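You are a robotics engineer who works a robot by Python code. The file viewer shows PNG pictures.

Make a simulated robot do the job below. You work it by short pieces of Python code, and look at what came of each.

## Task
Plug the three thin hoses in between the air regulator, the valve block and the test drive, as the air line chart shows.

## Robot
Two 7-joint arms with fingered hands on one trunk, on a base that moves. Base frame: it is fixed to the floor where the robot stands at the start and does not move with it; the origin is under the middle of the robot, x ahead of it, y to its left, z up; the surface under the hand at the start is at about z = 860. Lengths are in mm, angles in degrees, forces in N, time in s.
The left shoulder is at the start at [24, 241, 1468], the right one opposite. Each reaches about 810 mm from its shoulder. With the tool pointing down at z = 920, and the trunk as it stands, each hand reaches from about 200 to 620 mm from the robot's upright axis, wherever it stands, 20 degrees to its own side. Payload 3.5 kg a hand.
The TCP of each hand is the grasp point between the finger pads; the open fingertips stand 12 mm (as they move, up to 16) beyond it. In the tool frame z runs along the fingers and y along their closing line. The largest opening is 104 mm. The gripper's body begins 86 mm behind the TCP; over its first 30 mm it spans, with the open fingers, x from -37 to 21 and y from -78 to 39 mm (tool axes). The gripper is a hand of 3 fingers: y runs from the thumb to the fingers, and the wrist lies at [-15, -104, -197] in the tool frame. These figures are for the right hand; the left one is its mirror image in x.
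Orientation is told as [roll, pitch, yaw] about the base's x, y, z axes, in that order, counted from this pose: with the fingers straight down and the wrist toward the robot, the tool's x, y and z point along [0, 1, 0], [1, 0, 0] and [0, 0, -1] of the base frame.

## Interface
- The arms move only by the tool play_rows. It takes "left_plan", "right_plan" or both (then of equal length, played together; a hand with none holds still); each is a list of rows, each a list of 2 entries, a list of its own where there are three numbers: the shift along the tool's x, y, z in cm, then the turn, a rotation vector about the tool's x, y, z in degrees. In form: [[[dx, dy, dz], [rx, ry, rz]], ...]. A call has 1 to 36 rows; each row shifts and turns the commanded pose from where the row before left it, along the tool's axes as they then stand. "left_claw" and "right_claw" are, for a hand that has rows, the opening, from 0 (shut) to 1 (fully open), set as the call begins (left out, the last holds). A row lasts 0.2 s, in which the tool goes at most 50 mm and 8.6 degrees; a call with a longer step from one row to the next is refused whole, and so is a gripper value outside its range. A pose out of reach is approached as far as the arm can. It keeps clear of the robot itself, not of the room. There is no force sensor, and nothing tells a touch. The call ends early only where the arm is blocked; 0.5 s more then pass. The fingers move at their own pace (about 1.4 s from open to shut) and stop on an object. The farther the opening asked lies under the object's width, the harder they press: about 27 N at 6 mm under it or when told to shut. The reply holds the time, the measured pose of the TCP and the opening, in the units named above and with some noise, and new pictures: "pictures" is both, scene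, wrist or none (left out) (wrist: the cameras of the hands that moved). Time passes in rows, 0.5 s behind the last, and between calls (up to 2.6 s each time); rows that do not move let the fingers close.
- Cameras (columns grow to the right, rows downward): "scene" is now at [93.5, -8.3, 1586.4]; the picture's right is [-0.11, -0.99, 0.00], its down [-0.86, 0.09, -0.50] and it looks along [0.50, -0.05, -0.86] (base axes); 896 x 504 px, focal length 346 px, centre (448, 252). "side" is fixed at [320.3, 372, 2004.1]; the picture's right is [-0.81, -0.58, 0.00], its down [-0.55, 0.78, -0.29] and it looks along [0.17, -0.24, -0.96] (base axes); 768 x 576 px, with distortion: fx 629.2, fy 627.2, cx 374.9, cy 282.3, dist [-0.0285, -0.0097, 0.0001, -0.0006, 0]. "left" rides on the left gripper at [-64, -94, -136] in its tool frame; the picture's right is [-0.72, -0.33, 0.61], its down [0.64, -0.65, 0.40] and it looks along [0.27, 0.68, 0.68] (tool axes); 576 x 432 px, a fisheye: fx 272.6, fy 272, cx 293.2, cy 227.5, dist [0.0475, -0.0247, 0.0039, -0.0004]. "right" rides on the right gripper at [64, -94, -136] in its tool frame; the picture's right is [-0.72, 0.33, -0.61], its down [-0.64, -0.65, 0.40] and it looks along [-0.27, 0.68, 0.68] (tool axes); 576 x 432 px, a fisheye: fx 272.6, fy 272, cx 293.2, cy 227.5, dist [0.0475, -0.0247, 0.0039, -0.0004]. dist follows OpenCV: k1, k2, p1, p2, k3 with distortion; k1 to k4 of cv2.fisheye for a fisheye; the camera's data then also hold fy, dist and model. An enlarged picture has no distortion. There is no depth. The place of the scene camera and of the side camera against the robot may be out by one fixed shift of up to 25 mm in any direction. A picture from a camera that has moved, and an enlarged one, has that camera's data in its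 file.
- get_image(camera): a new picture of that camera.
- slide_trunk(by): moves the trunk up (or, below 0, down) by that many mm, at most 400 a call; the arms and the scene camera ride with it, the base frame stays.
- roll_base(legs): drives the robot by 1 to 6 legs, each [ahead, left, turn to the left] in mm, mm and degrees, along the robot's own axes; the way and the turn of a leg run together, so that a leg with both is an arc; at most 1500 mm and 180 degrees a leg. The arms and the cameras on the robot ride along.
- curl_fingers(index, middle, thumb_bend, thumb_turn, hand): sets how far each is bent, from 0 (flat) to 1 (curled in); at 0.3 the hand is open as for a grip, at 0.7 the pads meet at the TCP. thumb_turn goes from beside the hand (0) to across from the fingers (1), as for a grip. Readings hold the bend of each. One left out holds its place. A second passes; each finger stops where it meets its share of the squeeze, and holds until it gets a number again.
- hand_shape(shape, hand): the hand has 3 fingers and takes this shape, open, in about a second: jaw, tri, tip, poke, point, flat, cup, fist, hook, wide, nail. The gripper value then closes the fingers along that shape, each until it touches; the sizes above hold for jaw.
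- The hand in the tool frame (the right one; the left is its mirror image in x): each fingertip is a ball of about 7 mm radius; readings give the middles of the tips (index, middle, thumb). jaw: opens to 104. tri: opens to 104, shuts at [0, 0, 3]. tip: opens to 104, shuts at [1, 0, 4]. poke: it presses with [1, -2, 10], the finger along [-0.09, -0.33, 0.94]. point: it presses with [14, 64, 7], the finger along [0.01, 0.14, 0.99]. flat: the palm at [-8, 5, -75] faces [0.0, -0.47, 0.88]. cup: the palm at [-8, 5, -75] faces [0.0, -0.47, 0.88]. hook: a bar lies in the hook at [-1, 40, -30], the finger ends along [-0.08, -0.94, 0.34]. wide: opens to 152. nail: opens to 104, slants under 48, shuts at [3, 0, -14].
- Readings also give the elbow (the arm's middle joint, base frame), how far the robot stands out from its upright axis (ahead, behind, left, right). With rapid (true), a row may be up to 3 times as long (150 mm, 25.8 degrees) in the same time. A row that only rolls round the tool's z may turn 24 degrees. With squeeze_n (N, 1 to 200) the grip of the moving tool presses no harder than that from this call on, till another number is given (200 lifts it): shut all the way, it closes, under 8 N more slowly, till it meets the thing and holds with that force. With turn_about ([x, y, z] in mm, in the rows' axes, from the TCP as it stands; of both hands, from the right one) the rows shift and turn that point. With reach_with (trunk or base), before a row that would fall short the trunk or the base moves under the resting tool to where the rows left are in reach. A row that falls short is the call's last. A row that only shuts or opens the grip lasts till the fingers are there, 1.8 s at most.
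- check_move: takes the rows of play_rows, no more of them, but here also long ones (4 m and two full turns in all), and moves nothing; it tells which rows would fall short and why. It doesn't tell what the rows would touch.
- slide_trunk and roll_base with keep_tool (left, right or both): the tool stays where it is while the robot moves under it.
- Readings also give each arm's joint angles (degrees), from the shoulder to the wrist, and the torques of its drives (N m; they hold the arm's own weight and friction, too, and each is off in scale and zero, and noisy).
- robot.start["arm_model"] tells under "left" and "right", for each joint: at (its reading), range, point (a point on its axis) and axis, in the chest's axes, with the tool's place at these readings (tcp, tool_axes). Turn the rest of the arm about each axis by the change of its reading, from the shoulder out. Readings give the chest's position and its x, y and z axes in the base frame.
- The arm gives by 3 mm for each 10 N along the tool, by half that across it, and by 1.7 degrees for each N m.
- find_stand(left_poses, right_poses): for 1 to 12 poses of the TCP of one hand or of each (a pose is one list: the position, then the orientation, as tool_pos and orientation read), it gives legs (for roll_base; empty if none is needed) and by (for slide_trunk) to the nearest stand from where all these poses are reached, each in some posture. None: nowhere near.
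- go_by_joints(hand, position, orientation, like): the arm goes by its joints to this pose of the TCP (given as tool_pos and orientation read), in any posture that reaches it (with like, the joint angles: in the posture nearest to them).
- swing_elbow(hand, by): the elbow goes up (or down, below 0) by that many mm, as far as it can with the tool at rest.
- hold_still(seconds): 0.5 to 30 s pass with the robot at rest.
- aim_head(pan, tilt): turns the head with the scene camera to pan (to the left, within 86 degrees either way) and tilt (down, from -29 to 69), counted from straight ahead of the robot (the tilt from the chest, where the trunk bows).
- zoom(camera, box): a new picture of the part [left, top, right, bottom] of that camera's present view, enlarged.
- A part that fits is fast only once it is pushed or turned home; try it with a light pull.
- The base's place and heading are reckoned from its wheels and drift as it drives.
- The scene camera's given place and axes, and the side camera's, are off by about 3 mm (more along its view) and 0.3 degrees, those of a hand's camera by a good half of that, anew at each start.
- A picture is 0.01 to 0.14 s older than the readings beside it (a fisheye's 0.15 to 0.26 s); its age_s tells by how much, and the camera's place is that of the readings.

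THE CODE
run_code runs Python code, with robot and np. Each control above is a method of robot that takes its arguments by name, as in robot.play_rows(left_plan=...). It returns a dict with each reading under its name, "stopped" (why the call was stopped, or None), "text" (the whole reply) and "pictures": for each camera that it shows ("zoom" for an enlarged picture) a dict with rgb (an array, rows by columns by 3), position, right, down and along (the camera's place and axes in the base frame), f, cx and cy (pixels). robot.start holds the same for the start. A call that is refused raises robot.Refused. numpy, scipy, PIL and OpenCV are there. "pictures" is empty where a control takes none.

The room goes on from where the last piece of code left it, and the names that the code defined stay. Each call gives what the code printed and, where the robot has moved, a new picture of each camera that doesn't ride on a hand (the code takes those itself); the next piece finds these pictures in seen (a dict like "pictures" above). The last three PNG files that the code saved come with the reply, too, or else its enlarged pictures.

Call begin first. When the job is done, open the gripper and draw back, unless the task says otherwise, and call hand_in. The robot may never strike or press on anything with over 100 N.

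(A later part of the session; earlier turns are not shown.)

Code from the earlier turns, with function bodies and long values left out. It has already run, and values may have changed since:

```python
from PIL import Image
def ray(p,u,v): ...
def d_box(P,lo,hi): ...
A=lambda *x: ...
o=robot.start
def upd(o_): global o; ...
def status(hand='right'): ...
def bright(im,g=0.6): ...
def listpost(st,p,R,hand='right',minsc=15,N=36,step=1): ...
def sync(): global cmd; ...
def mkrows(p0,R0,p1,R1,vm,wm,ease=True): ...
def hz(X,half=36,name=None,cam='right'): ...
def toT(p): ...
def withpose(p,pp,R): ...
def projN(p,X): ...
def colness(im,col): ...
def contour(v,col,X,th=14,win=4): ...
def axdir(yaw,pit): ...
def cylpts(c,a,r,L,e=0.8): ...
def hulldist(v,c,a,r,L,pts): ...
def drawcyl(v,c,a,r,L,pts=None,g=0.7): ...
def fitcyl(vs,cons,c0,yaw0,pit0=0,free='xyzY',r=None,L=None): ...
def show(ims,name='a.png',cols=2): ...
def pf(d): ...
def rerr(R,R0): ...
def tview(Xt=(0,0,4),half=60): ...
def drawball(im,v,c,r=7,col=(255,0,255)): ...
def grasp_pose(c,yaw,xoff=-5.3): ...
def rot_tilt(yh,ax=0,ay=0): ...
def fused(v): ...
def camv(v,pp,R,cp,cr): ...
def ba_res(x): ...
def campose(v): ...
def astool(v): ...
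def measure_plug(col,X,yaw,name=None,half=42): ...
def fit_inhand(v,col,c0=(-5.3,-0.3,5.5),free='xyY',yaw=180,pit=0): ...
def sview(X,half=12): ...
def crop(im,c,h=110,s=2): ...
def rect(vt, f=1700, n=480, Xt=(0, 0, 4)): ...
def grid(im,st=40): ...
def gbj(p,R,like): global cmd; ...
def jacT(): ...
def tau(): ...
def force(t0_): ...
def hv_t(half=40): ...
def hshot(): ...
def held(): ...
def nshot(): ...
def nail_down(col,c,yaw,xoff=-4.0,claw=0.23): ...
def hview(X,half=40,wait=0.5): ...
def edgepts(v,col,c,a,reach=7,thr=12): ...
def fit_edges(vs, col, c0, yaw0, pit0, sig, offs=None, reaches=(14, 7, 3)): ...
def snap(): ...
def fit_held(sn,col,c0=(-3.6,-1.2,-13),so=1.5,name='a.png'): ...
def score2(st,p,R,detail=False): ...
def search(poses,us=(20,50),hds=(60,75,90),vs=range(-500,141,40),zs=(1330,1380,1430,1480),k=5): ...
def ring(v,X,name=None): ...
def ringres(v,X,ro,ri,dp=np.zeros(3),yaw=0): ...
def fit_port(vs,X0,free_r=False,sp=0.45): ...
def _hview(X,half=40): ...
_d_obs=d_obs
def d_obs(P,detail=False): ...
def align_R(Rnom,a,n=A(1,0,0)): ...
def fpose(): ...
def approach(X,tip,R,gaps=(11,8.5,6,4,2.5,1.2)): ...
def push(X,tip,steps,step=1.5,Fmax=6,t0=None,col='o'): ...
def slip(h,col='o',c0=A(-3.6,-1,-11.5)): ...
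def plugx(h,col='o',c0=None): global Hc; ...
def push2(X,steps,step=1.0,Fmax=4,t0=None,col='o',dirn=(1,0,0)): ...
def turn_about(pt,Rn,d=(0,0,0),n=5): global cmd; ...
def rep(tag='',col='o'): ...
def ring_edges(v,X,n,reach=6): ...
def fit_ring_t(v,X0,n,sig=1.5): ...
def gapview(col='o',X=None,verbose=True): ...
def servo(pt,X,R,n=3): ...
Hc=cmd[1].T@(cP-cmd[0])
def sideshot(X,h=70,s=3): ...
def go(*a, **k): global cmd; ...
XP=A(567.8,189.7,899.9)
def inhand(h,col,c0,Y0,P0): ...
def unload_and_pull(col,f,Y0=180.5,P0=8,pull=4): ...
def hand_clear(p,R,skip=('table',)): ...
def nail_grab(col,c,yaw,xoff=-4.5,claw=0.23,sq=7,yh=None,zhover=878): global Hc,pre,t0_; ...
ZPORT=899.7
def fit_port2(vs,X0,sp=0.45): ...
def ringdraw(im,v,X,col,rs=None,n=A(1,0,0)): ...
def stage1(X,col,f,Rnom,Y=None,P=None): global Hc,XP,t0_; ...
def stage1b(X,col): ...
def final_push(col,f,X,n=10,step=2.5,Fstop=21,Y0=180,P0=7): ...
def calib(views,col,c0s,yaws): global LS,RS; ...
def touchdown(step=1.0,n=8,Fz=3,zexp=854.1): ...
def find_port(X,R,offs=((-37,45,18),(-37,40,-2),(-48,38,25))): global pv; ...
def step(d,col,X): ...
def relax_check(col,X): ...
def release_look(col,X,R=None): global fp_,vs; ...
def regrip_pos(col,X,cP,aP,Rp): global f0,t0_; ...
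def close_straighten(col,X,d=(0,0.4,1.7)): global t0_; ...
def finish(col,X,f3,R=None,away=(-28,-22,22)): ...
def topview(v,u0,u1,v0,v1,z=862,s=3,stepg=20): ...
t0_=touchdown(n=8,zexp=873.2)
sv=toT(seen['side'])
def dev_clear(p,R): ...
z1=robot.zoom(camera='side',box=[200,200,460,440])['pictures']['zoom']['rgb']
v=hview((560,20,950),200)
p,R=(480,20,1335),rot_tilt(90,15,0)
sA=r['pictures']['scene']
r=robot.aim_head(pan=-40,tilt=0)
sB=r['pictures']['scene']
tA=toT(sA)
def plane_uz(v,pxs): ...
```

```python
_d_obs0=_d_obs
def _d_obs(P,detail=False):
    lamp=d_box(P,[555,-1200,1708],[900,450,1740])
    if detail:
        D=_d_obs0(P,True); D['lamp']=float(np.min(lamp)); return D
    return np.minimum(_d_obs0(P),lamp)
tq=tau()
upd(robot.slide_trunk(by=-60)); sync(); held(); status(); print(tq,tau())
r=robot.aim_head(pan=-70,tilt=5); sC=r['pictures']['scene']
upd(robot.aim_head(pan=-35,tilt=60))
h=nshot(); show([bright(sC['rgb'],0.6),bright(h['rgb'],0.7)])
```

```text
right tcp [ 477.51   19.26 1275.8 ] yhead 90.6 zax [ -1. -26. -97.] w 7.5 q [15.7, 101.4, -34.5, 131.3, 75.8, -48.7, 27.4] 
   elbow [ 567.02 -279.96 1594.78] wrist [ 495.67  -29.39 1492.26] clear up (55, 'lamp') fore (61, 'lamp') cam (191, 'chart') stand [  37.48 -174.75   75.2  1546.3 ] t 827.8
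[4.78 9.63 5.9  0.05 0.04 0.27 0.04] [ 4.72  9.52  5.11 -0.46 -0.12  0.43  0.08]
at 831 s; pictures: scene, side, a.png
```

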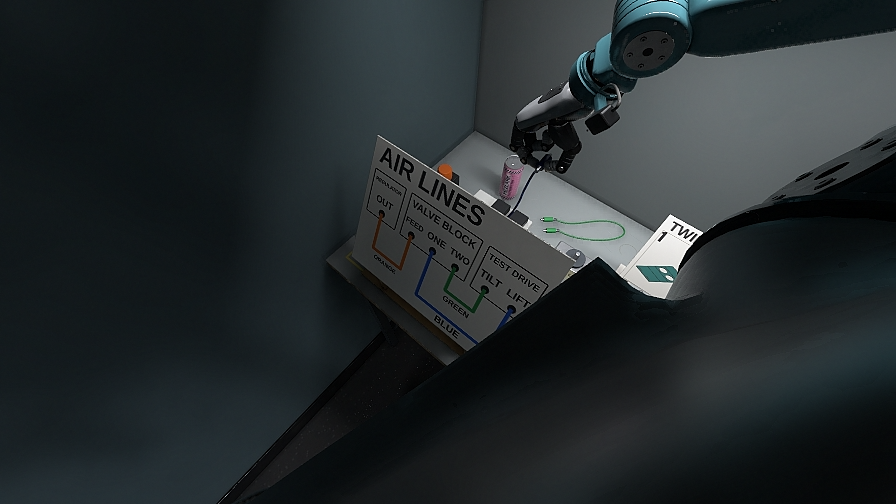

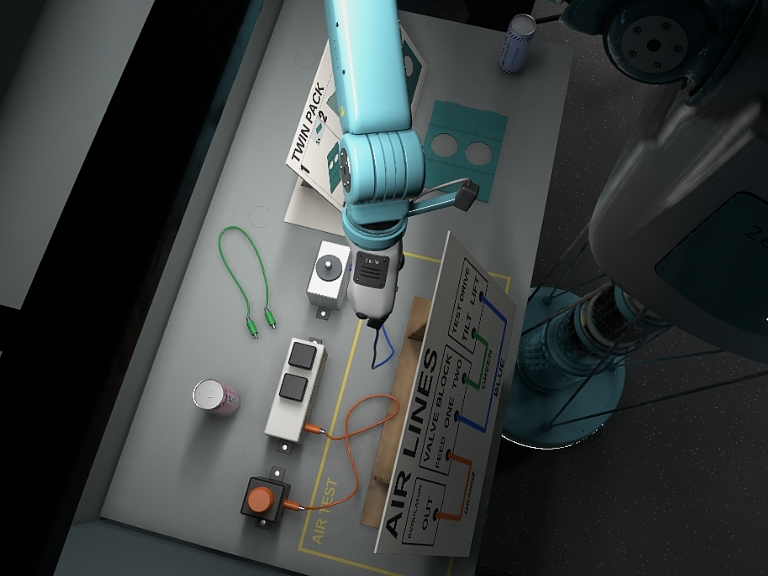

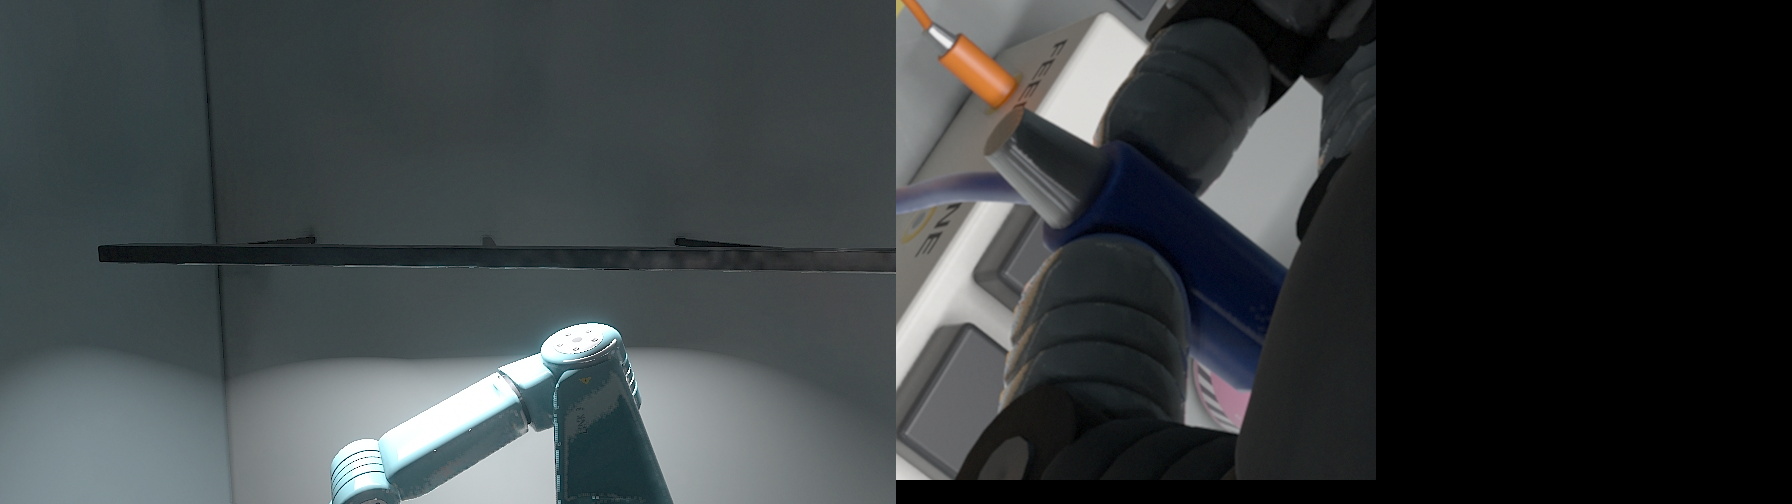

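```python
go((505,130,1240),rot_tilt(90,12,0),vm=10,quiet=True); held(); status()
upd(robot.slide_trunk(by=-80)); sync(); held()
go((540,190,1130),rot_tilt(90,8,0),vm=10,quiet=True); held(); status()
upd(robot.slide_trunk(by=-70)); sync(); held(); status()
go((535,195,990),rot_tilt(90,4,0),vm=10,quiet=True); held(); status()
z1=robot.zoom(camera='side',box=[260,230,480,500])['pictures']['zoom']['rgb']
v=hview((500,130,880),150)
show([bright(z1,0.7),bright(v['rgb'],0.7)])
```

```text
right tcp [ 504.61  131.16 1238.  ] yhead 89.8 zax [ -0. -21. -98.] w 7.5 q [27.0, 67.6, -31.1, 108.3, 64.2, -69.7, 14.8] 
   elbow [ 560.19 -206.51 1442.59] wrist [ 520.74   70.5  1452.26] clear up (190, 'lamp') fore (206, 'lamp') cam (152, 'chart') stand [  37.48 -174.75   75.2  1546.3 ] t 833.7
right tcp [ 540.03  188.4  1128.2 ] yhead 89.8 zax [ -0. -14. -99.] w 7.5 q [31.4, 56.4, -30.2, 91.1, 60.3, -66.7, 2.5] 
   elbow [ 539.58 -165.08 1325.36] wrist [ 553.79  114.26 1337.4 ] clear up (117, 'chart') fore (121, 'chart') cam (61, 'chart') stand [  37.48 -174.75   75.2  1466.5 ] t 837.5
right tcp [ 540.48  189.3  1059.6 ] yhead 90.0 zax [  1. -14. -99.] w 7.5 q [28.9, 55.0, -25.0, 92.6, 58.3, -68.8, 1.6] 
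   elbow [ 537.47 -164.46 1247.68] wrist [ 555.18  114.02 1270.55] clear up (61, 'chart') fore (82, 'chart') cam (35, 'chart') stand [  37.48 -174.75   75.2  1398.4 ] t 838.9
right tcp [533.09 195.4  988.1 ] yhead 89.9 zax [  -0.   -7. -100.] w 7.5 q [22.2, 50.5, -25.8, 86.6, 54.7, -55.3, -1.8] 
   elbow [ 519.63 -171.68 1218.72] wrist [ 550.39  105.43 1193.26] clear up (47, 'chart') fore (62, 'chart') cam (62, 'chart') stand [  37.48 -174.75   75.2  1398.4 ] t 841.2
at 842 s; pictures: scene, side, a.png
```

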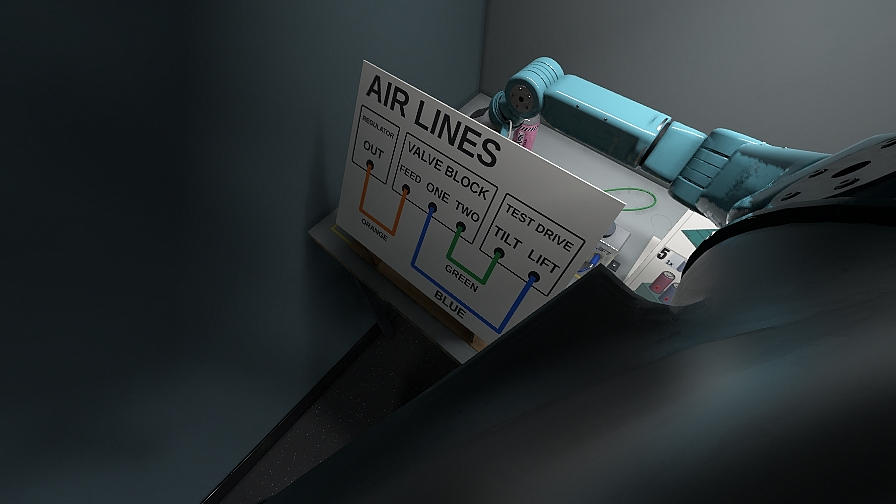

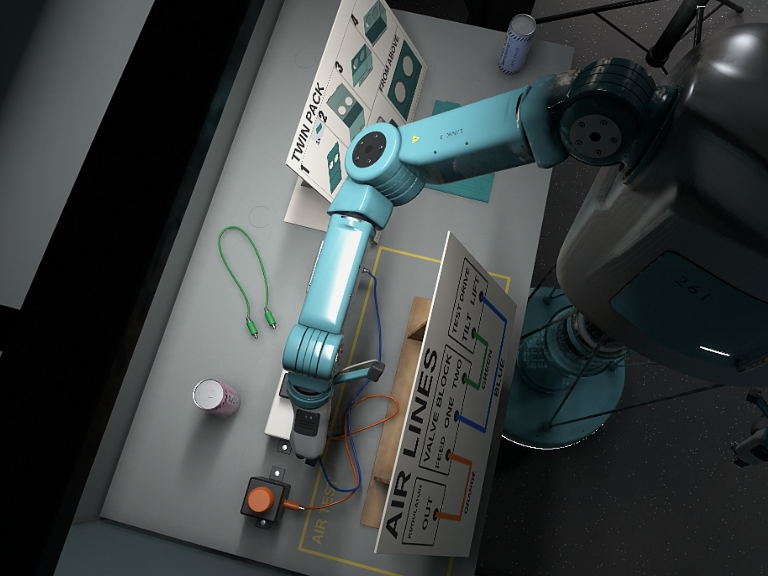

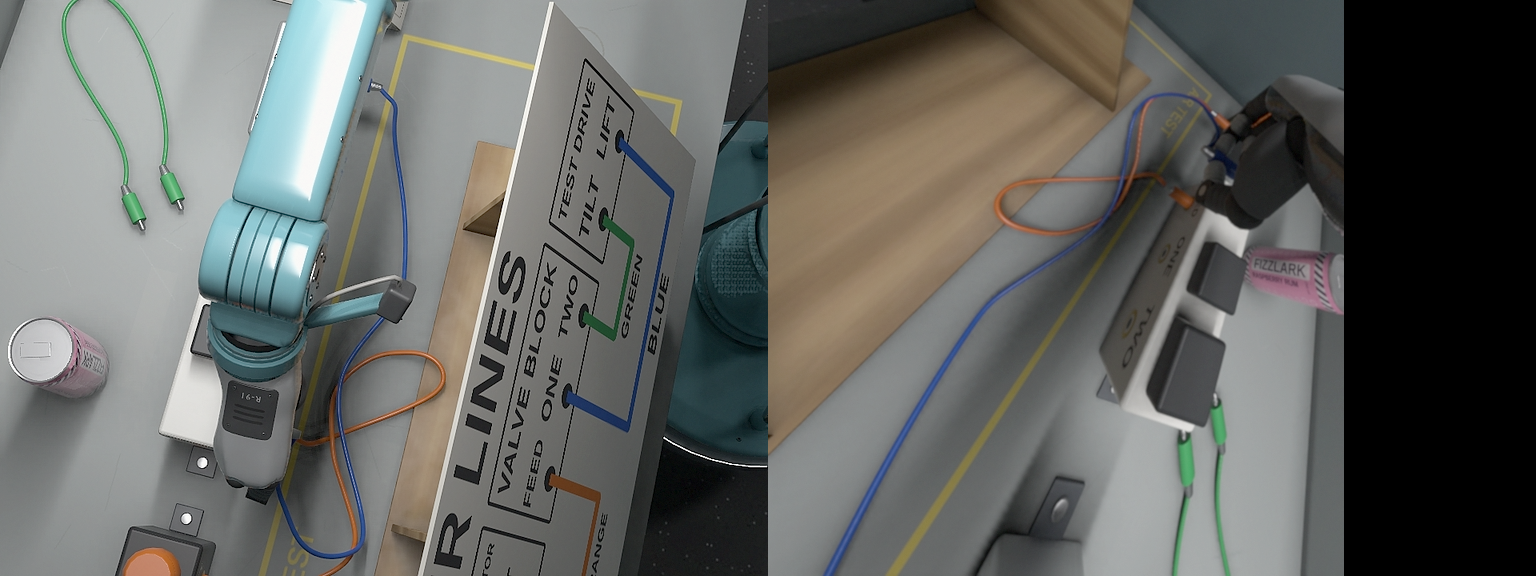

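```python
upd(robot.swing_elbow(hand='right',by=70)); sync(); status()
for st in [(37,-175,75.2,1398),(37,-175,75.2,1430),(37,-120,75.2,1410)]:
    for R in (rot_tilt(90,-4,3),rot_tilt(90,-4,-8)):
        print(st,hand_clear((546,138,886),R)[:2]); listpost(st,(546,138,886),R,step=1,minsc=30)
```

```text
right tcp [533.39 195.61 988.1 ] yhead 89.9 zax [  -0.   -7. -100.] w 7.5 q [43.7, 62.8, -63.1, 86.8, 64.3, -39.8, 10.7] 
   elbow [ 554.89 -158.37 1284.81] wrist [ 549.31  105.58 1191.62] clear up (82, 'chart') fore (85, 'chart') cam (62, 'chart') stand [  37.48 -174.75   75.2  1395.5 ] t 843.1
(37, -175, 75.2, 1398) (64.6, 'rib')
   [ 38.  62. -82.  74.  93.  -6. -15.] [ 546. -179. 1270.] 83 65
   [ 27.  60. -64.  74.  86. -12. -15.] [ 538. -195. 1251.] 80 70
   [ 18.  57. -48.  74.  81. -19. -18.] [ 527. -208. 1231.] 78 70
   [ 11.  53. -34.  74.  76. -25. -22.] [ 513. -217. 1211.] 74 70
   [  7.  48. -23.  74.  71. -31. -25.] [ 496. -223. 1191.] 71 70
   [  4.  42. -13.  74.  67. -36. -29.] [ 478. -224. 1173.] 68 65
   [  3.  37.  -4.  74.  62. -42. -34.] [ 457. -222. 1156.] 64 60
   [  3.  31.   4.  74.  58. -47. -38.] [ 437. -216. 1142.] 57 54
   [  4.  25.  12.  74.  53. -52. -43.] [ 416. -206. 1130.] 45 48
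   [  70.   56. -135.   74.   95.   13.    7.] [ 549. -117. 1317.] 89 12
   [  62.   60. -119.   74.   87.    6.    6.] [ 552. -139. 1304.] 88 28
   [  51.   62. -101.   74.   10.    1.   76.] [ 551. -160. 1288.] 86 46
   [ 18.  57. -48.  74. -99.  19. 162.] [ 527. -208. 1231.] 78 10
   [  11.   53.  -34.   74. -104.   25.  158.] [ 513. -217. 1211.] 74 14
   [   7.   48.  -23.   74. -109.   31.  155.] [ 496. -223. 1191.] 71 17
   [   4.   42.  -13.   74. -113.   36.  151.] [ 478. -224. 1173.] 68 21
   [   3.   37.   -4.   74. -118.   42.  146.] [ 457. -222. 1156.] 64 26
   [   3.   31.    4.   74. -122.   47.  142.] [ 437. -216. 1142.] 57 30
   [   4.   25.   12.   74. -127.   52.  137.] [ 416. -206. 1130.] 45 35
(37, -175, 75.2, 1398) (42.9, 'rib')
   [  65.   59. -124.   82.  -24.  -18.  113.] [ 552. -133. 1309.] 77 23
   [  54.   62. -106.   82.  -10.  -16.   91.] [ 552. -156. 1292.] 77 41
   [ 40.  62. -87.  82.   6. -16.  66.] [ 548. -178. 1273.] 77 60
   [ 27.  61. -67.  82.  21. -18.  43.] [ 540. -197. 1252.] 76 62
   [ 17.  58. -50.  82.  31. -21.  25.] [ 527. -213. 1231.] 74 62
   [  9.  53. -36.  82.  38. -24.  10.] [ 512. -225. 1210.] 72 62
   [  4.  48. -25.  82.  41. -29.  -2.] [ 493. -233. 1189.] 70 62
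   [  1.  42. -15.  82.  42. -33. -12.] [ 472. -237. 1169.] 65 62
   [ -1.  36.  -6.  82.  42. -38. -20.] [ 449. -236. 1151.] 58 59
   [ -1.  29.   2.  82.  40. -42. -28.] [ 425. -231. 1135.] 49 52
   [ -0.  23.   9.  82.  38. -46. -36.] [ 400. -222. 1122.] 37 46
   [  17.   58.  -50.   82. -149.   21. -155.] [ 527. -213. 1231.] 74 15
   [  -1.   36.   -6.   82. -138.   38.  160.] [ 449. -236. 1151.] 58 12
   [  -1.   29.    2.   82. -140.   42.  152.] [ 425. -231. 1135.] 49 20
   [  -0.   23.    9.   82. -142.   46.  144.] [ 400. -222. 1122.] 37 22
(37, -175, 75.2, 1430) (64.6, 'rib')
   [  54.   55. -114.   65. -112.   -9. -156.] [ 538. -132. 1307.] 85 16
   [  45.   57.  -98.   65. -153.   -4. -122.] [ 537. -150. 1294.] 84 11
   [ 36.  57. -82.  65. 132.  -6. -56.] [ 532. -167. 1279.] 80 32
   [ 27.  55. -66.  65. 105. -11. -37.] [ 525. -181. 1263.] 77 59
   [ 20.  52. -51.  65.  93. -16. -33.] [ 514. -193. 1246.] 73 63
   [ 14.  49. -38.  65.  85. -22. -33.] [ 501. -202. 1230.] 67 63
   [ 10.  44. -27.  65.  78. -27. -35.] [ 486. -207. 1213.] 61 63
   [  7.  40. -16.  65.  73. -33. -38.] [ 469. -209. 1198.] 55 63
   [  6.  35.  -7.  65.  67. -38. -41.] [ 451. -208. 1184.] 49 58
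   [  6.  29.   2.  65.  62. -43. -45.] [ 433. -203. 1172.] 40 52
   [  62.   53. -129.   65.   83.   14.   18.] [ 536. -112. 1319.] 85 18
   [  54.   55. -114.   65.   68.    9.   24.] [ 538. -132. 1307.] 85 33
   [ 45.  57. -98.  65.  27.   4.  58.] [ 537. -150. 1294.] 84 49
   [ 36.  57. -82.  65. -48.   6. 124.] [ 532. -167. 1279.] 80 48
   [ 27.  55. -66.  65. -75.  11. 143.] [ 525. -181. 1263.] 77 29
   [ 20.  52. -51.  65. -87.  16. 147.] [ 514. -193. 1246.] 73 25
   [ 14.  49. -38.  65. -95.  22. 147.] [ 501. -202. 1230.] 67 25
   [  10.   44.  -27.   65. -102.   27.  145.] [ 486. -207. 1213.] 61 27
   [   7.   40.  -16.   65. -107.   33.  142.] [ 469. -209. 1198.] 55 30
   [   6.   35.   -7.   65. -113.   38.  139.] [ 451. -208. 1184.] 49 33
   [   6.   29.    2.   65. -118.   43.  135.] [ 433. -203. 1172.] 40 37
(37, -175, 75.2, 1430) (42.9, 'rib')
   [  65.   52. -133.   74.  -40.  -21.  137.] [ 536. -104. 1327.] 70 14
   [  57.   55. -119.   74.  -33.  -17.  122.] [ 539. -127. 1314.] 73 28
   [  48.   57. -102.   74.  -21.  -14.  101.] [ 539. -148. 1299.] 73 45
   [ 37.  58. -85.  74.  -3. -13.  74.] [ 535. -168. 1283.] 69 62
   [ 27.  56. -69.  74.  17. -13.  46.] [ 527. -186. 1265.] 66 70
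   [ 18.  53. -53.  74.  31. -16.  24.] [ 515. -201. 1247.] 62 70
   [ 11.  49. -40.  74.  39. -20.   7.] [ 501. -212. 1228.] 58 70
   [  6.  45. -28.  74.  43. -24.  -6.] [ 483. -220. 1210.] 55 68
   [  3.  39. -18.  74.  44. -28. -16.] [ 463. -224. 1193.] 50 62
   [  2.  34.  -9.  74.  44. -32. -25.] [ 442. -224. 1178.] 44 57
   [  1.  28.  -0.  74.  43. -37. -33.] [ 420. -220. 1164.] 35 51
   [  65.   52. -133.   74.  140.   21.  -43.] [ 536. -104. 1327.] 70 14
   [  57.   55. -119.   74.  147.   17.  -58.] [ 539. -127. 1314.] 73 17
   [  18.   53.  -53.   74. -149.   16. -156.] [ 515. -201. 1247.] 62 15
   [   2.   34.   -9.   74. -136.   32.  155.] [ 442. -224. 1178.] 44 17
   [   1.   28.   -0.   74. -137.   37.  147.] [ 420. -220. 1164.] 35 25
(37, -120, 75.2, 1410) (64.6, 'rib')
   [ 19.  66. -64.  79.  93.  -5. -22.] [ 546. -173. 1276.] 76 65
   [  7.  62. -46.  79.  86. -12. -22.] [ 534. -189. 1256.] 70 65
   [ -0.  58. -31.  79.  81. -18. -25.] [ 519. -202. 1236.] 64 65
   [ -5.  52. -20.  79.  77. -25. -29.] [ 502. -211. 1216.] 58 61
   [ -7.  46. -10.  79.  73. -31. -32.] [ 482. -216. 1196.] 53 59
   [ -8.  40.  -1.  79.  68. -37. -36.] [ 461. -216. 1177.] 48 58
   [ -8.  34.   6.  79.  64. -44. -40.] [ 439. -211. 1160.] 44 57
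   [ -7.  28.  14.  79.  59. -49. -45.] [ 416. -202. 1145.] 36 51
   [  63.   64. -128.   79.   96.   15.   -3.] [ 560. -105. 1324.] 93 19
   [  50.   67. -108.   79.   91.    8.   -5.] [ 559. -130. 1310.] 88 39
   [ 34.  68. -86.  79.  71.   2.   7.] [ 554. -153. 1294.] 82 61
   [ 19.  66. -64.  79. -87.   5. 158.] [ 546. -173. 1276.] 76 14
   [  7.  62. -46.  79. -94.  12. 158.] [ 534. -189. 1256.] 70 14
   [ -0.  58. -31.  79. -99.  18. 155.] [ 519. -202. 1236.] 64 17
   [  -5.   52.  -20.   79. -103.   25.  151.] [ 502. -211. 1216.] 58 21
   [  -7.   46.  -10.   79. -107.   31.  148.] [ 482. -216. 1196.] 53 24
   [  -8.   40.   -1.   79. -112.   37.  144.] [ 461. -216. 1177.] 48 28
   [  -8.   34.    6.   79. -116.   44.  140.] [ 439. -211. 1160.] 44 32
   [  -7.   28.   14.   79. -121.   49.  135.] [ 416. -202. 1145.] 36 37
(37, -120, 75.2, 1410) (42.9, 'rib')
   [  66.   63. -133.   87.  -40.  -24.  129.] [ 559.  -97. 1329.] 77 14
   [  53.   66. -114.   87.  -33.  -20.  114.] [ 560. -124. 1314.] 77 33
   [ 37.  68. -91.  87. -20. -17.  94.] [ 555. -150. 1297.] 77 56
   [ 20.  67. -68.  87.  -3. -15.  68.] [ 547. -173. 1278.] 77 57
   [  7.  63. -48.  87.  15. -16.  42.] [ 535. -193. 1257.] 72 57
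   [ -2.  58. -33.  87.  29. -19.  20.] [ 518. -209. 1236.] 67 57
   [ -8.  52. -21.  87.  38. -23.   3.] [ 499. -220. 1215.] 62 57
   [-10.  46. -12.  87.  43. -27. -10.] [ 477. -227. 1194.] 58 56
   [-12.  39.  -3.  87.  45. -32. -20.] [ 453. -229. 1174.] 52 54
   [-12.  33.   4.  87.  45. -37. -29.] [ 428. -226. 1156.] 43 54
   [-11.  26.  11.  87.  44. -42. -37.] [ 402. -218. 1141.] 32 49
   [  66.   63. -133.   87.  140.   24.  -51.] [ 559.  -97. 1329.] 77 14
   [  53.   66. -114.   87.  147.   20.  -66.] [ 560. -124. 1314.] 77 17
   [  -2.   58.  -33.   87. -151.   19. -160.] [ 518. -209. 1236.] 67 12
   [ -12.   39.   -3.   87. -135.   32.  160.] [ 453. -229. 1174.] 52 12
   [ -12.   33.    4.   87. -135.   37.  151.] [ 428. -226. 1156.] 43 21
   [ -11.   26.   11.   87. -136.   42.  143.] [ 402. -218. 1141.] 32 28
at 843 s; pictures: scene, side
```

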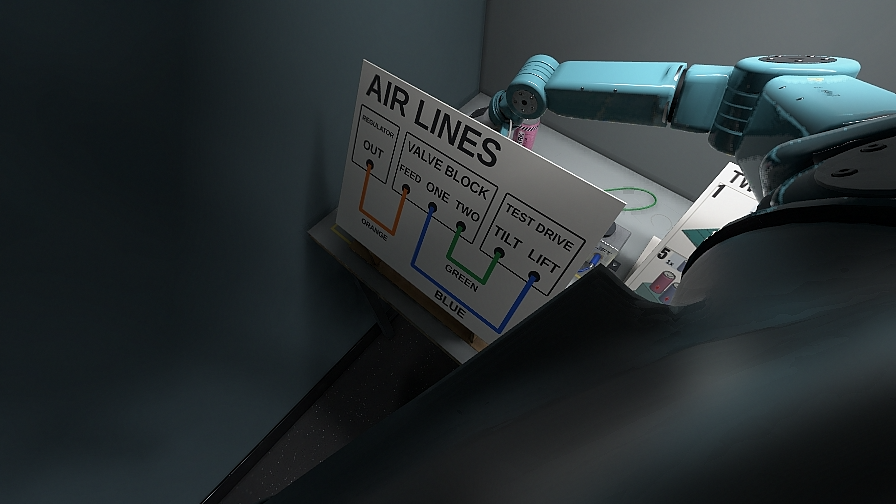

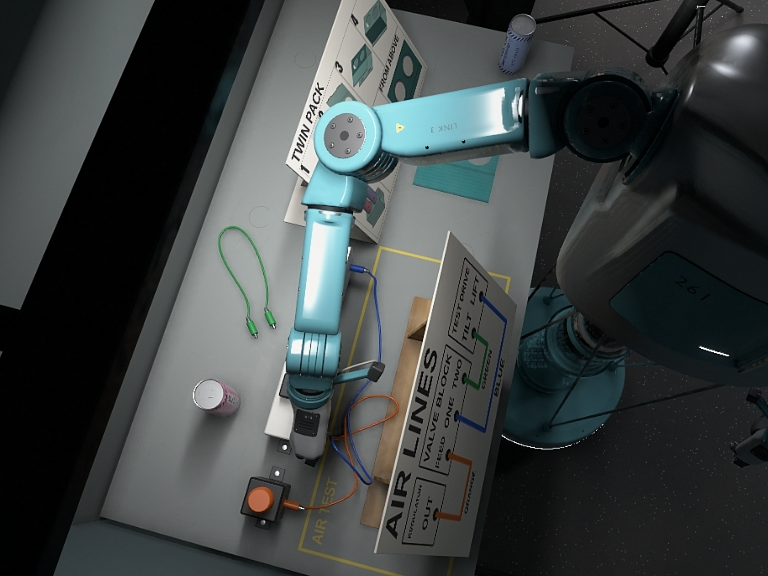

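```python
R0=rot_tilt(90,0,0)
go((530,186,940),R0,vm=8,quiet=True); held(); status()
X1=A(568.7,138,ZPORT)
v=hview(X1,60); X1b,_=fit_port2([ring(hview(X1,40),X1)],X1)
X1,ims=find_port(X1b,R0,offs=((-37,45,20),(-37,44,10),(-55,42,14),(-40,55,45))); held(); status()
show([bright(v['rgb'],0.7)]+ims,cols=3)
```

```text
right tcp [531.22 186.47 941.  ] yhead 90.0 zax [  -0.   -0. -100.] w 7.5 q [36.6, 61.1, -63.3, 83.5, 59.0, -28.5, 12.5] 
   elbow [ 547.44 -166.96 1264.93] wrist [ 546.04   82.11 1137.07] clear up (73, 'chart') fore (82, 'chart') cam (74, 'prop') stand [  37.48 -174.75   75.2  1395.5 ] t 845.6
port [569.37 133.75 899.44] r [9.13 6.21] dp [0.   0.   0.32]
port [569.1  133.16 899.69] r [9.22 6.23] dp [ 0.05  0.12  0.27 -0.17  0.87  0.32  0.1  -0.46 -0.79  0.03 -0.53  0.22]
right tcp [529.96 189.   945.  ] yhead 90.0 zax [   0.   -0. -100.] w 7.5 q [36.5, 60.8, -62.2, 83.9, 58.7, -29.7, 12.4] 
   elbow [ 546.88 -166.07 1264.13] wrist [ 544.12   85.45 1141.15] clear up (72, 'chart') fore (81, 'chart') cam (76, 'prop') stand [  37.48 -174.75   75.2  1395.5 ] t 854.0
at 854 s; pictures: scene, side, a.png
```

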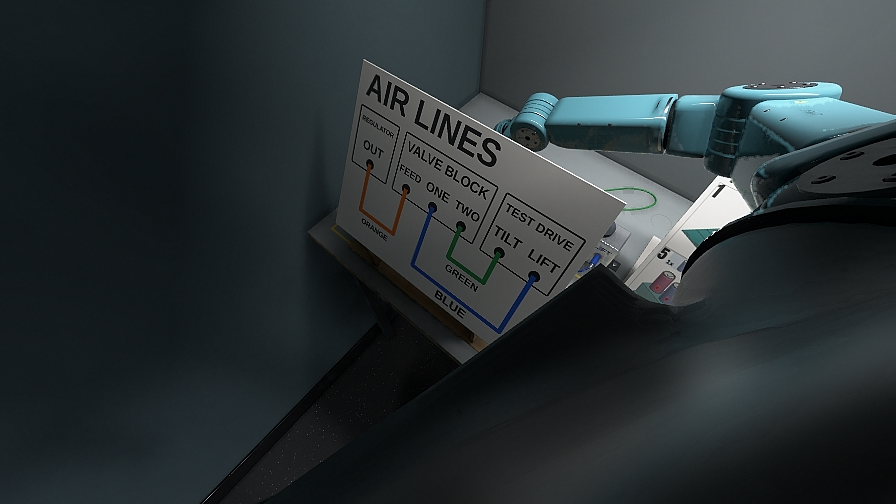

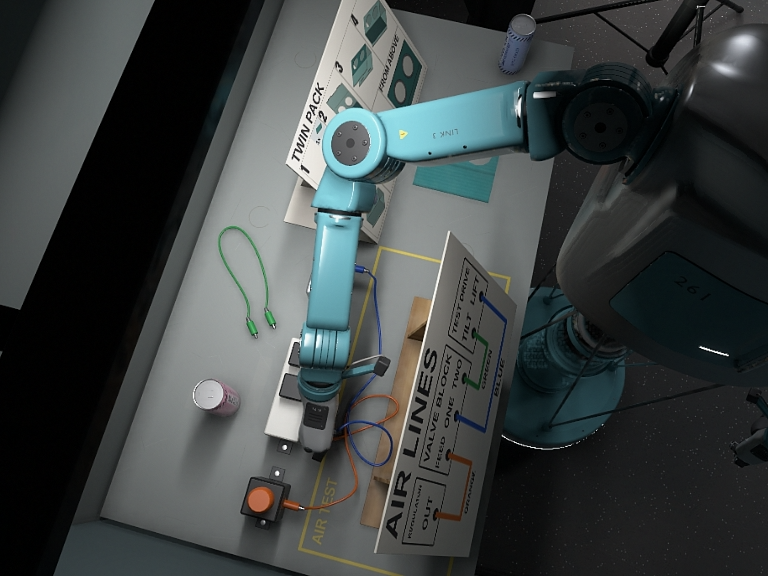

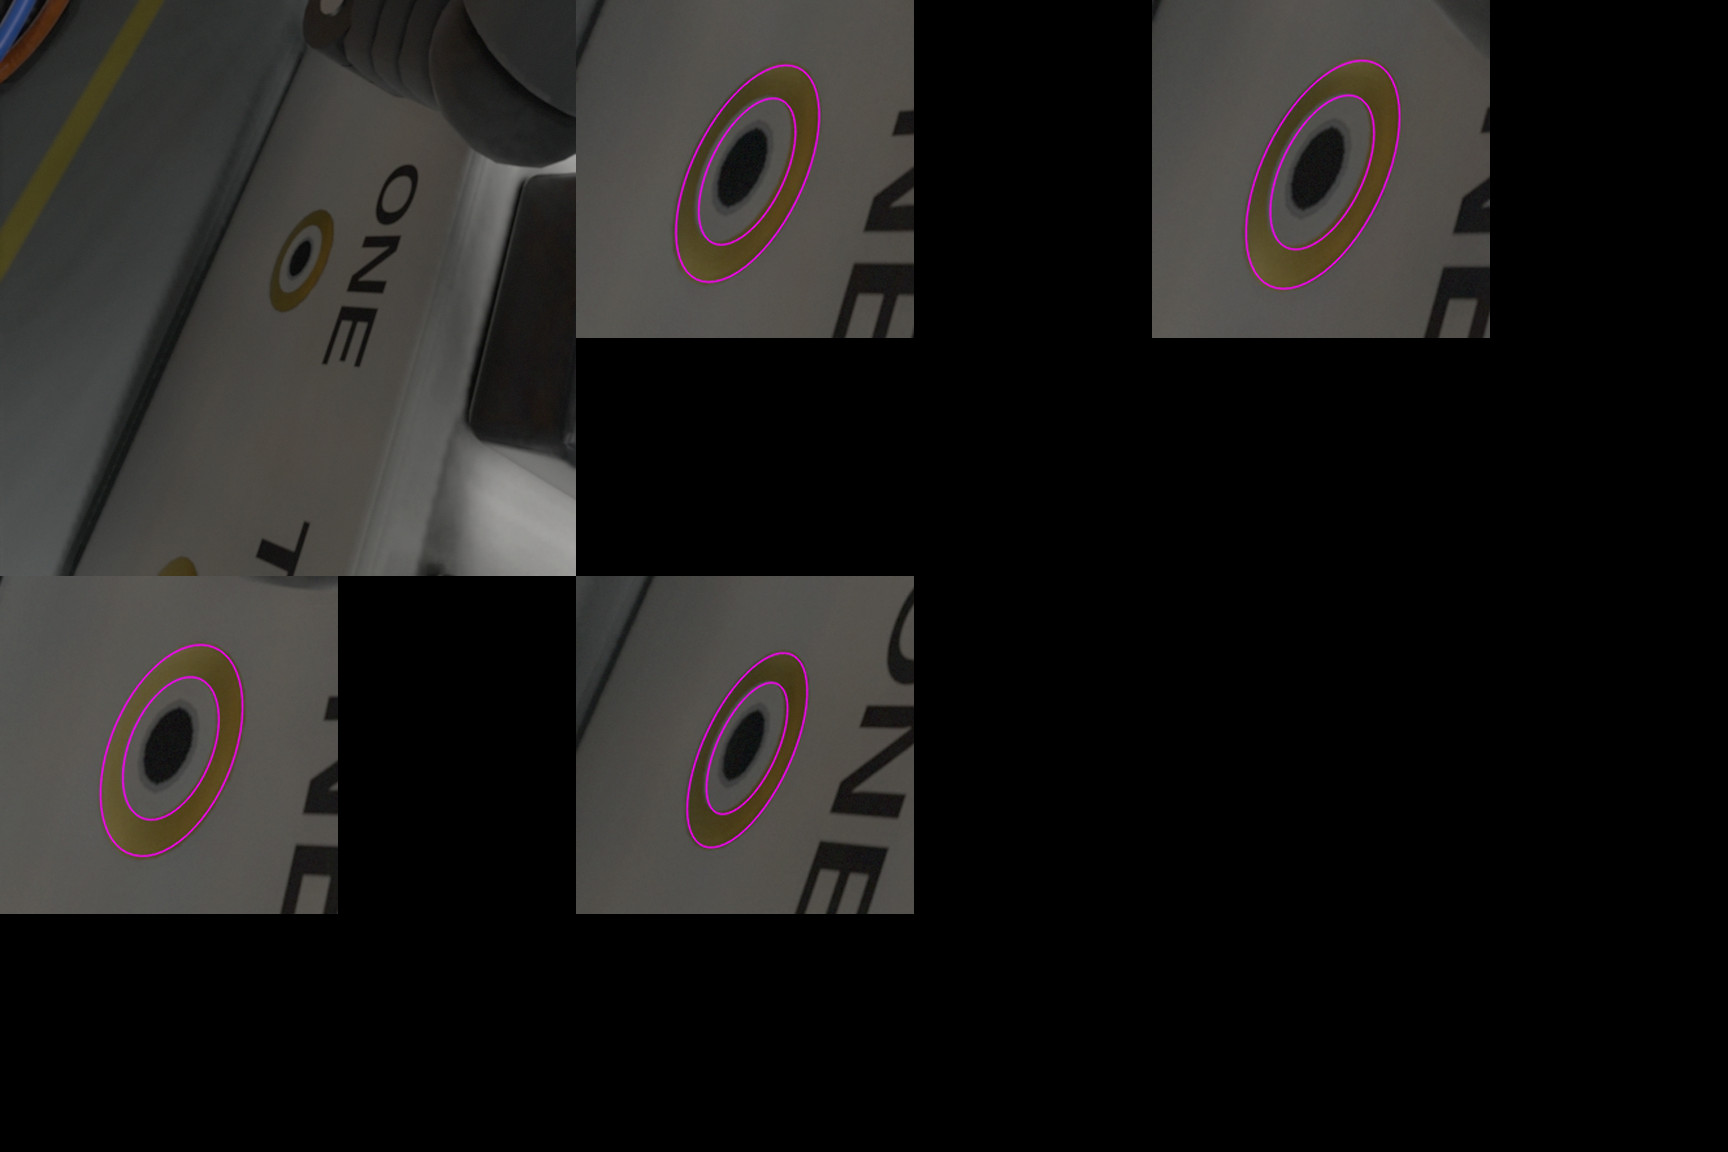

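```python
go((528,133,925),R0,vm=8,quiet=True); held()
upd(robot.swing_elbow(hand='right',by=-25)); sync()
go((528,X1[1]-1,890),R0,vm=6,quiet=True); held(); upd(robot.hold_still(seconds=0.5)); status(); print(o['right_fingertips'])
h=nshot()
fb=fit_edges([dict(h)],'b',A(-4.2,-1.4,-12.5),180,2,[2,0.5,0.5,1.5,8],reaches=(20,14,7,3))
v=tview((0,20,-10),90)
z1=robot.zoom(camera='side',box=[280,350,420,490])['pictures']['zoom']['rgb']
show(fb['ims']+[bright(v['rgb'],0.7),bright(z1,0.7)],cols=2)
```

```text
right tcp [530.75 132.67 890.7 ] yhead 90.0 zax [  -0.    0. -100.] w 7.5 q [17.4, 59.6, -48.8, 83.0, 55.6, -23.0, 7.2] 
   elbow [ 535.75 -207.24 1238.21] wrist [ 546.67   28.17 1087.03] clear up (79, 'chart') fore (80, 'chart') cam (44, 'prop') stand [  37.48 -174.75   75.2  1398.1 ] t 859.5
[[2.6, 10.0, -14.4], [-8.8, -3.6, -57.8], [2.1, -13.1, -15.7]]
c [ -4.22  -0.95 -12.36] Y 179.3 P -2.6 tip [-26.49  -0.69 -13.35] sd [0.16 0.23 0.29 0.84 1.15] n [176] med [0.52]
at 860 s; pictures: scene, side, a.png
```

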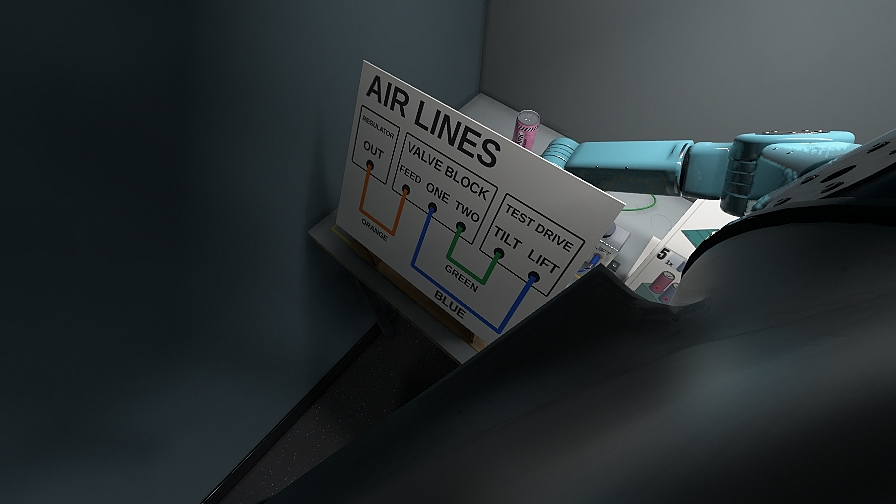

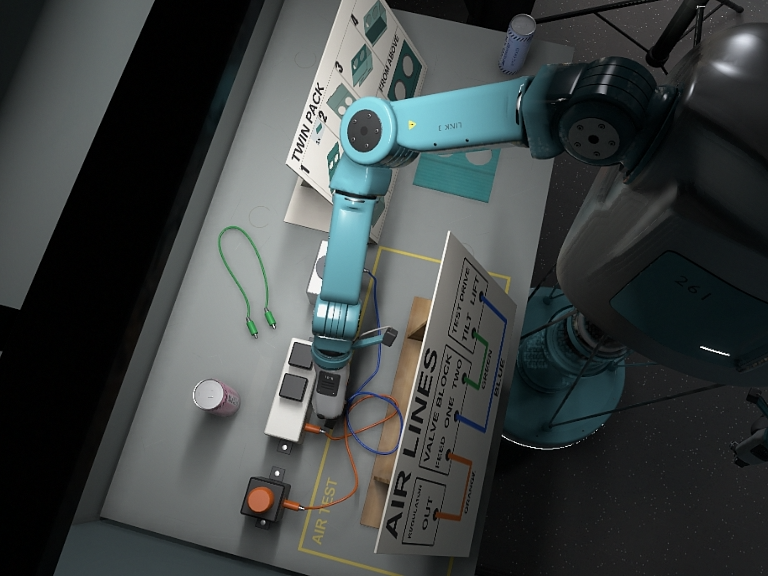

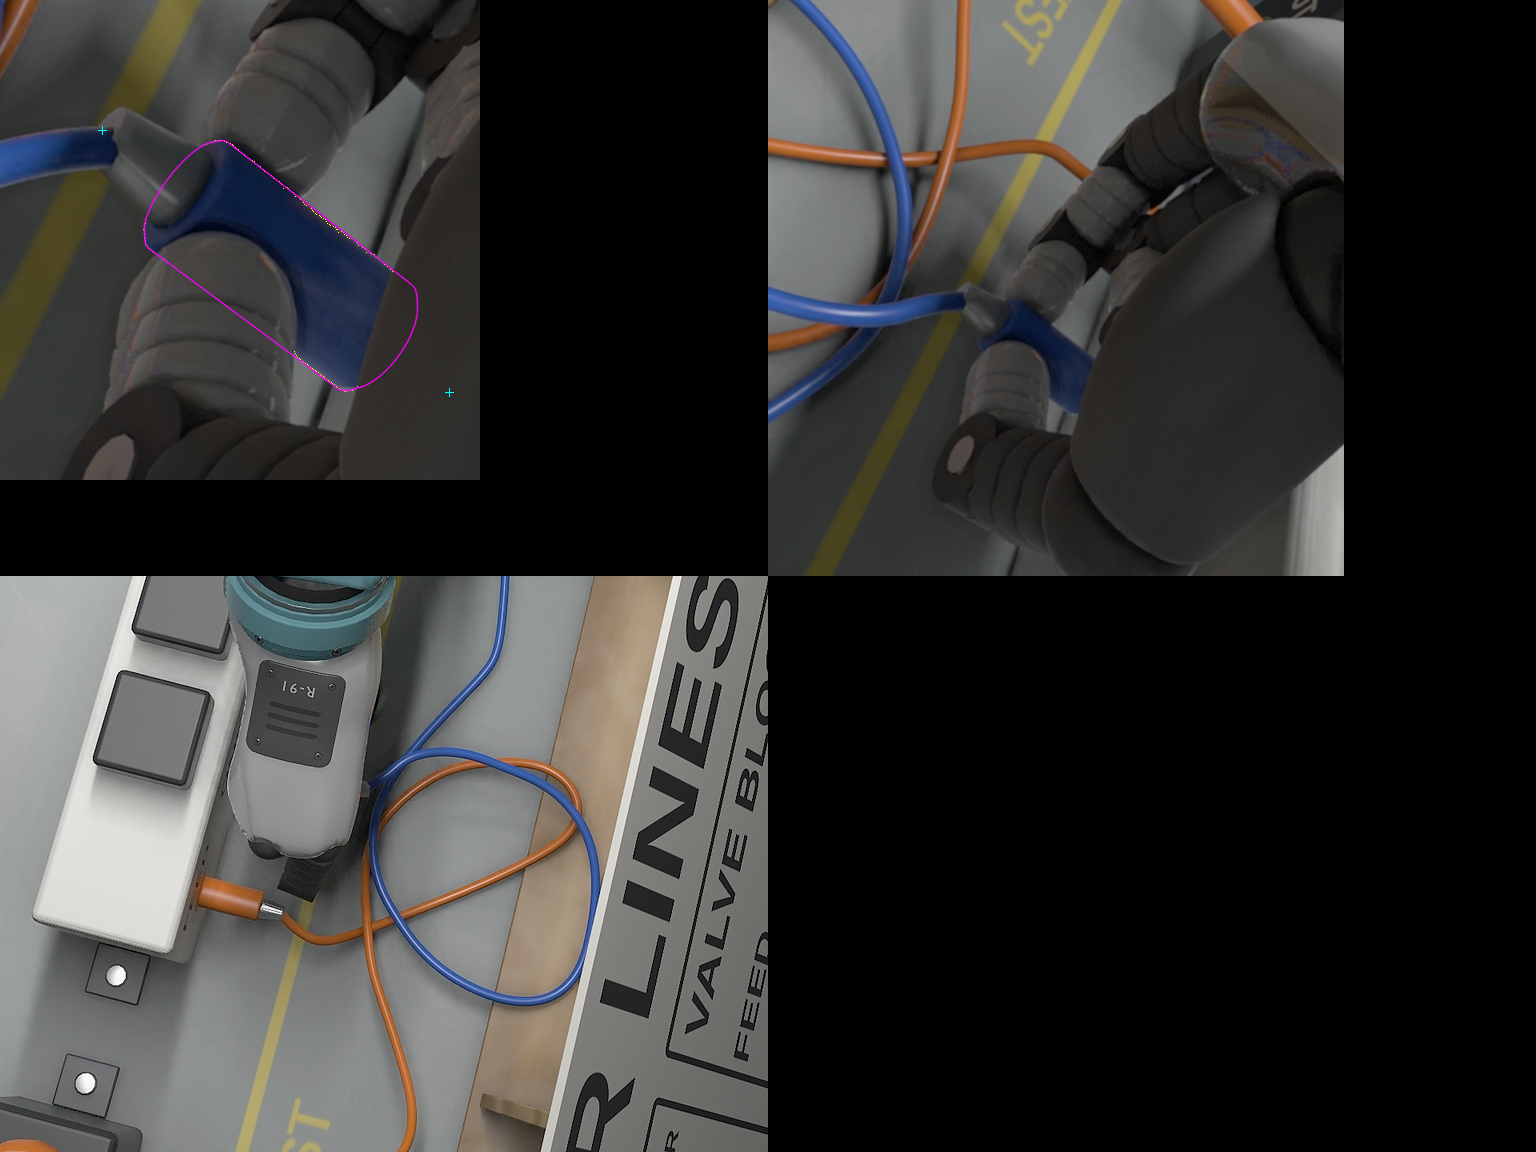

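```python
def approach(X,tip,R,gaps=(11,8.5,6,4,2.5,1.2)):
    bias=np.zeros(3); k=0
    go(X-R@tip-A(gaps[0]+3,0,0),R,vm=8,wm=3,quiet=True); tb=None
    for g in gaps:
        tgt=X-R@tip-A(g,0,0); go(tgt-bias,R,vm=3,quiet=True); p,Rm=fpose(); e=p+Rm@tip-(X-A(g,0,0)); k+=1
        if tb is None: tb=tau()
        bias=bias+np.clip(e,-2,2)*max(0.4,0.7/k); F=force(tb); print('gap',g,'tip err',e,'bias',bias,'F',F)
        if np.linalg.norm(F)>7: raise RuntimeError('contact')
    return bias
def stage1x(X,col,f,R):
    global t0_,Hc,XP
    XP=X; Hc=f['c'].copy()
    approach(X,f['tip'],R,gaps=(10,8,6.5,5,3.5,2.2))
    t0_,out=push2(X,8,1.3,3.2,col=col); return out
out=stage1x(X1,'b',fb,align_R(rot_tilt(90,1,0),axdir(179.5,0))); status()
z1=robot.zoom(camera='side',box=[280,350,420,490])['pictures']['zoom']['rgb']
show([out[-1]['rgb'],bright(z1,0.7)])
```

```text
gap 10 tip err [ 1.38  0.79 -0.02] bias [ 0.96  0.56 -0.02] F [-0. -0. -0.]
gap 8 tip err [ 0.72 -0.56 -0.58] bias [ 1.25  0.33 -0.25] F [-0.08 -0.26  0.47]
gap 6.5 tip err [-0.21 -0.06 -0.11] bias [ 1.17  0.3  -0.29] F [ 0.18  0.7  -1.24]
gap 5 tip err [ 0.67  0.52 -0.33] bias [ 1.43  0.51 -0.42] F [-0.04 -0.07  0.14]
gap 3.5 tip err [-0.33  0.43  0.33] bias [ 1.3   0.68 -0.29] F [ 0.14 -0.35  0.47]
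gap 2.2 tip err [-0.09  0.5  -0.19] bias [ 1.27  0.88 -0.37] F [ 0.1  -0.35  0.44]
cmd -2.1 tip [-1.51 -0.81  0.3 ] F [-0.02  0.76 -1.08] slide -4.31 Y 179.6 P -3.3 w 7.5
cmd -0.8 tip [-0.13 -0.24 -0.09] F [-0.63 -0.02  0.46] slide -4.35 Y 179.0 P -4.0 w 7.5
cmd 0.3 tip [-0.03  0.45  1.05] F [-1.54 -0.01 -0.22] slide -4.20 Y 180.3 P -4.3 w 7.1
cmd 1.2 tip [ 2.24 -0.13  0.59] F [-3.24  0.38 -0.9 ] slide -3.77 Y 180.1 P -4.8 w 6.8
right tcp [545.45 133.48 886.3 ] yhead 89.6 zax [  -0.   -1. -100.] w 6.8 q [19.9, 59.1, -50.6, 79.0, 61.3, -23.0, 1.7] 
   elbow [ 535.49 -199.83 1238.62] wrist [ 559.67   32.6  1084.42] clear up (75, 'chart') fore (83, 'chart') cam (56, 'prop') stand [  37.48 -174.75   75.2  1398.1 ] t 870.7
at 871 s; pictures: scene, side, a.png
```

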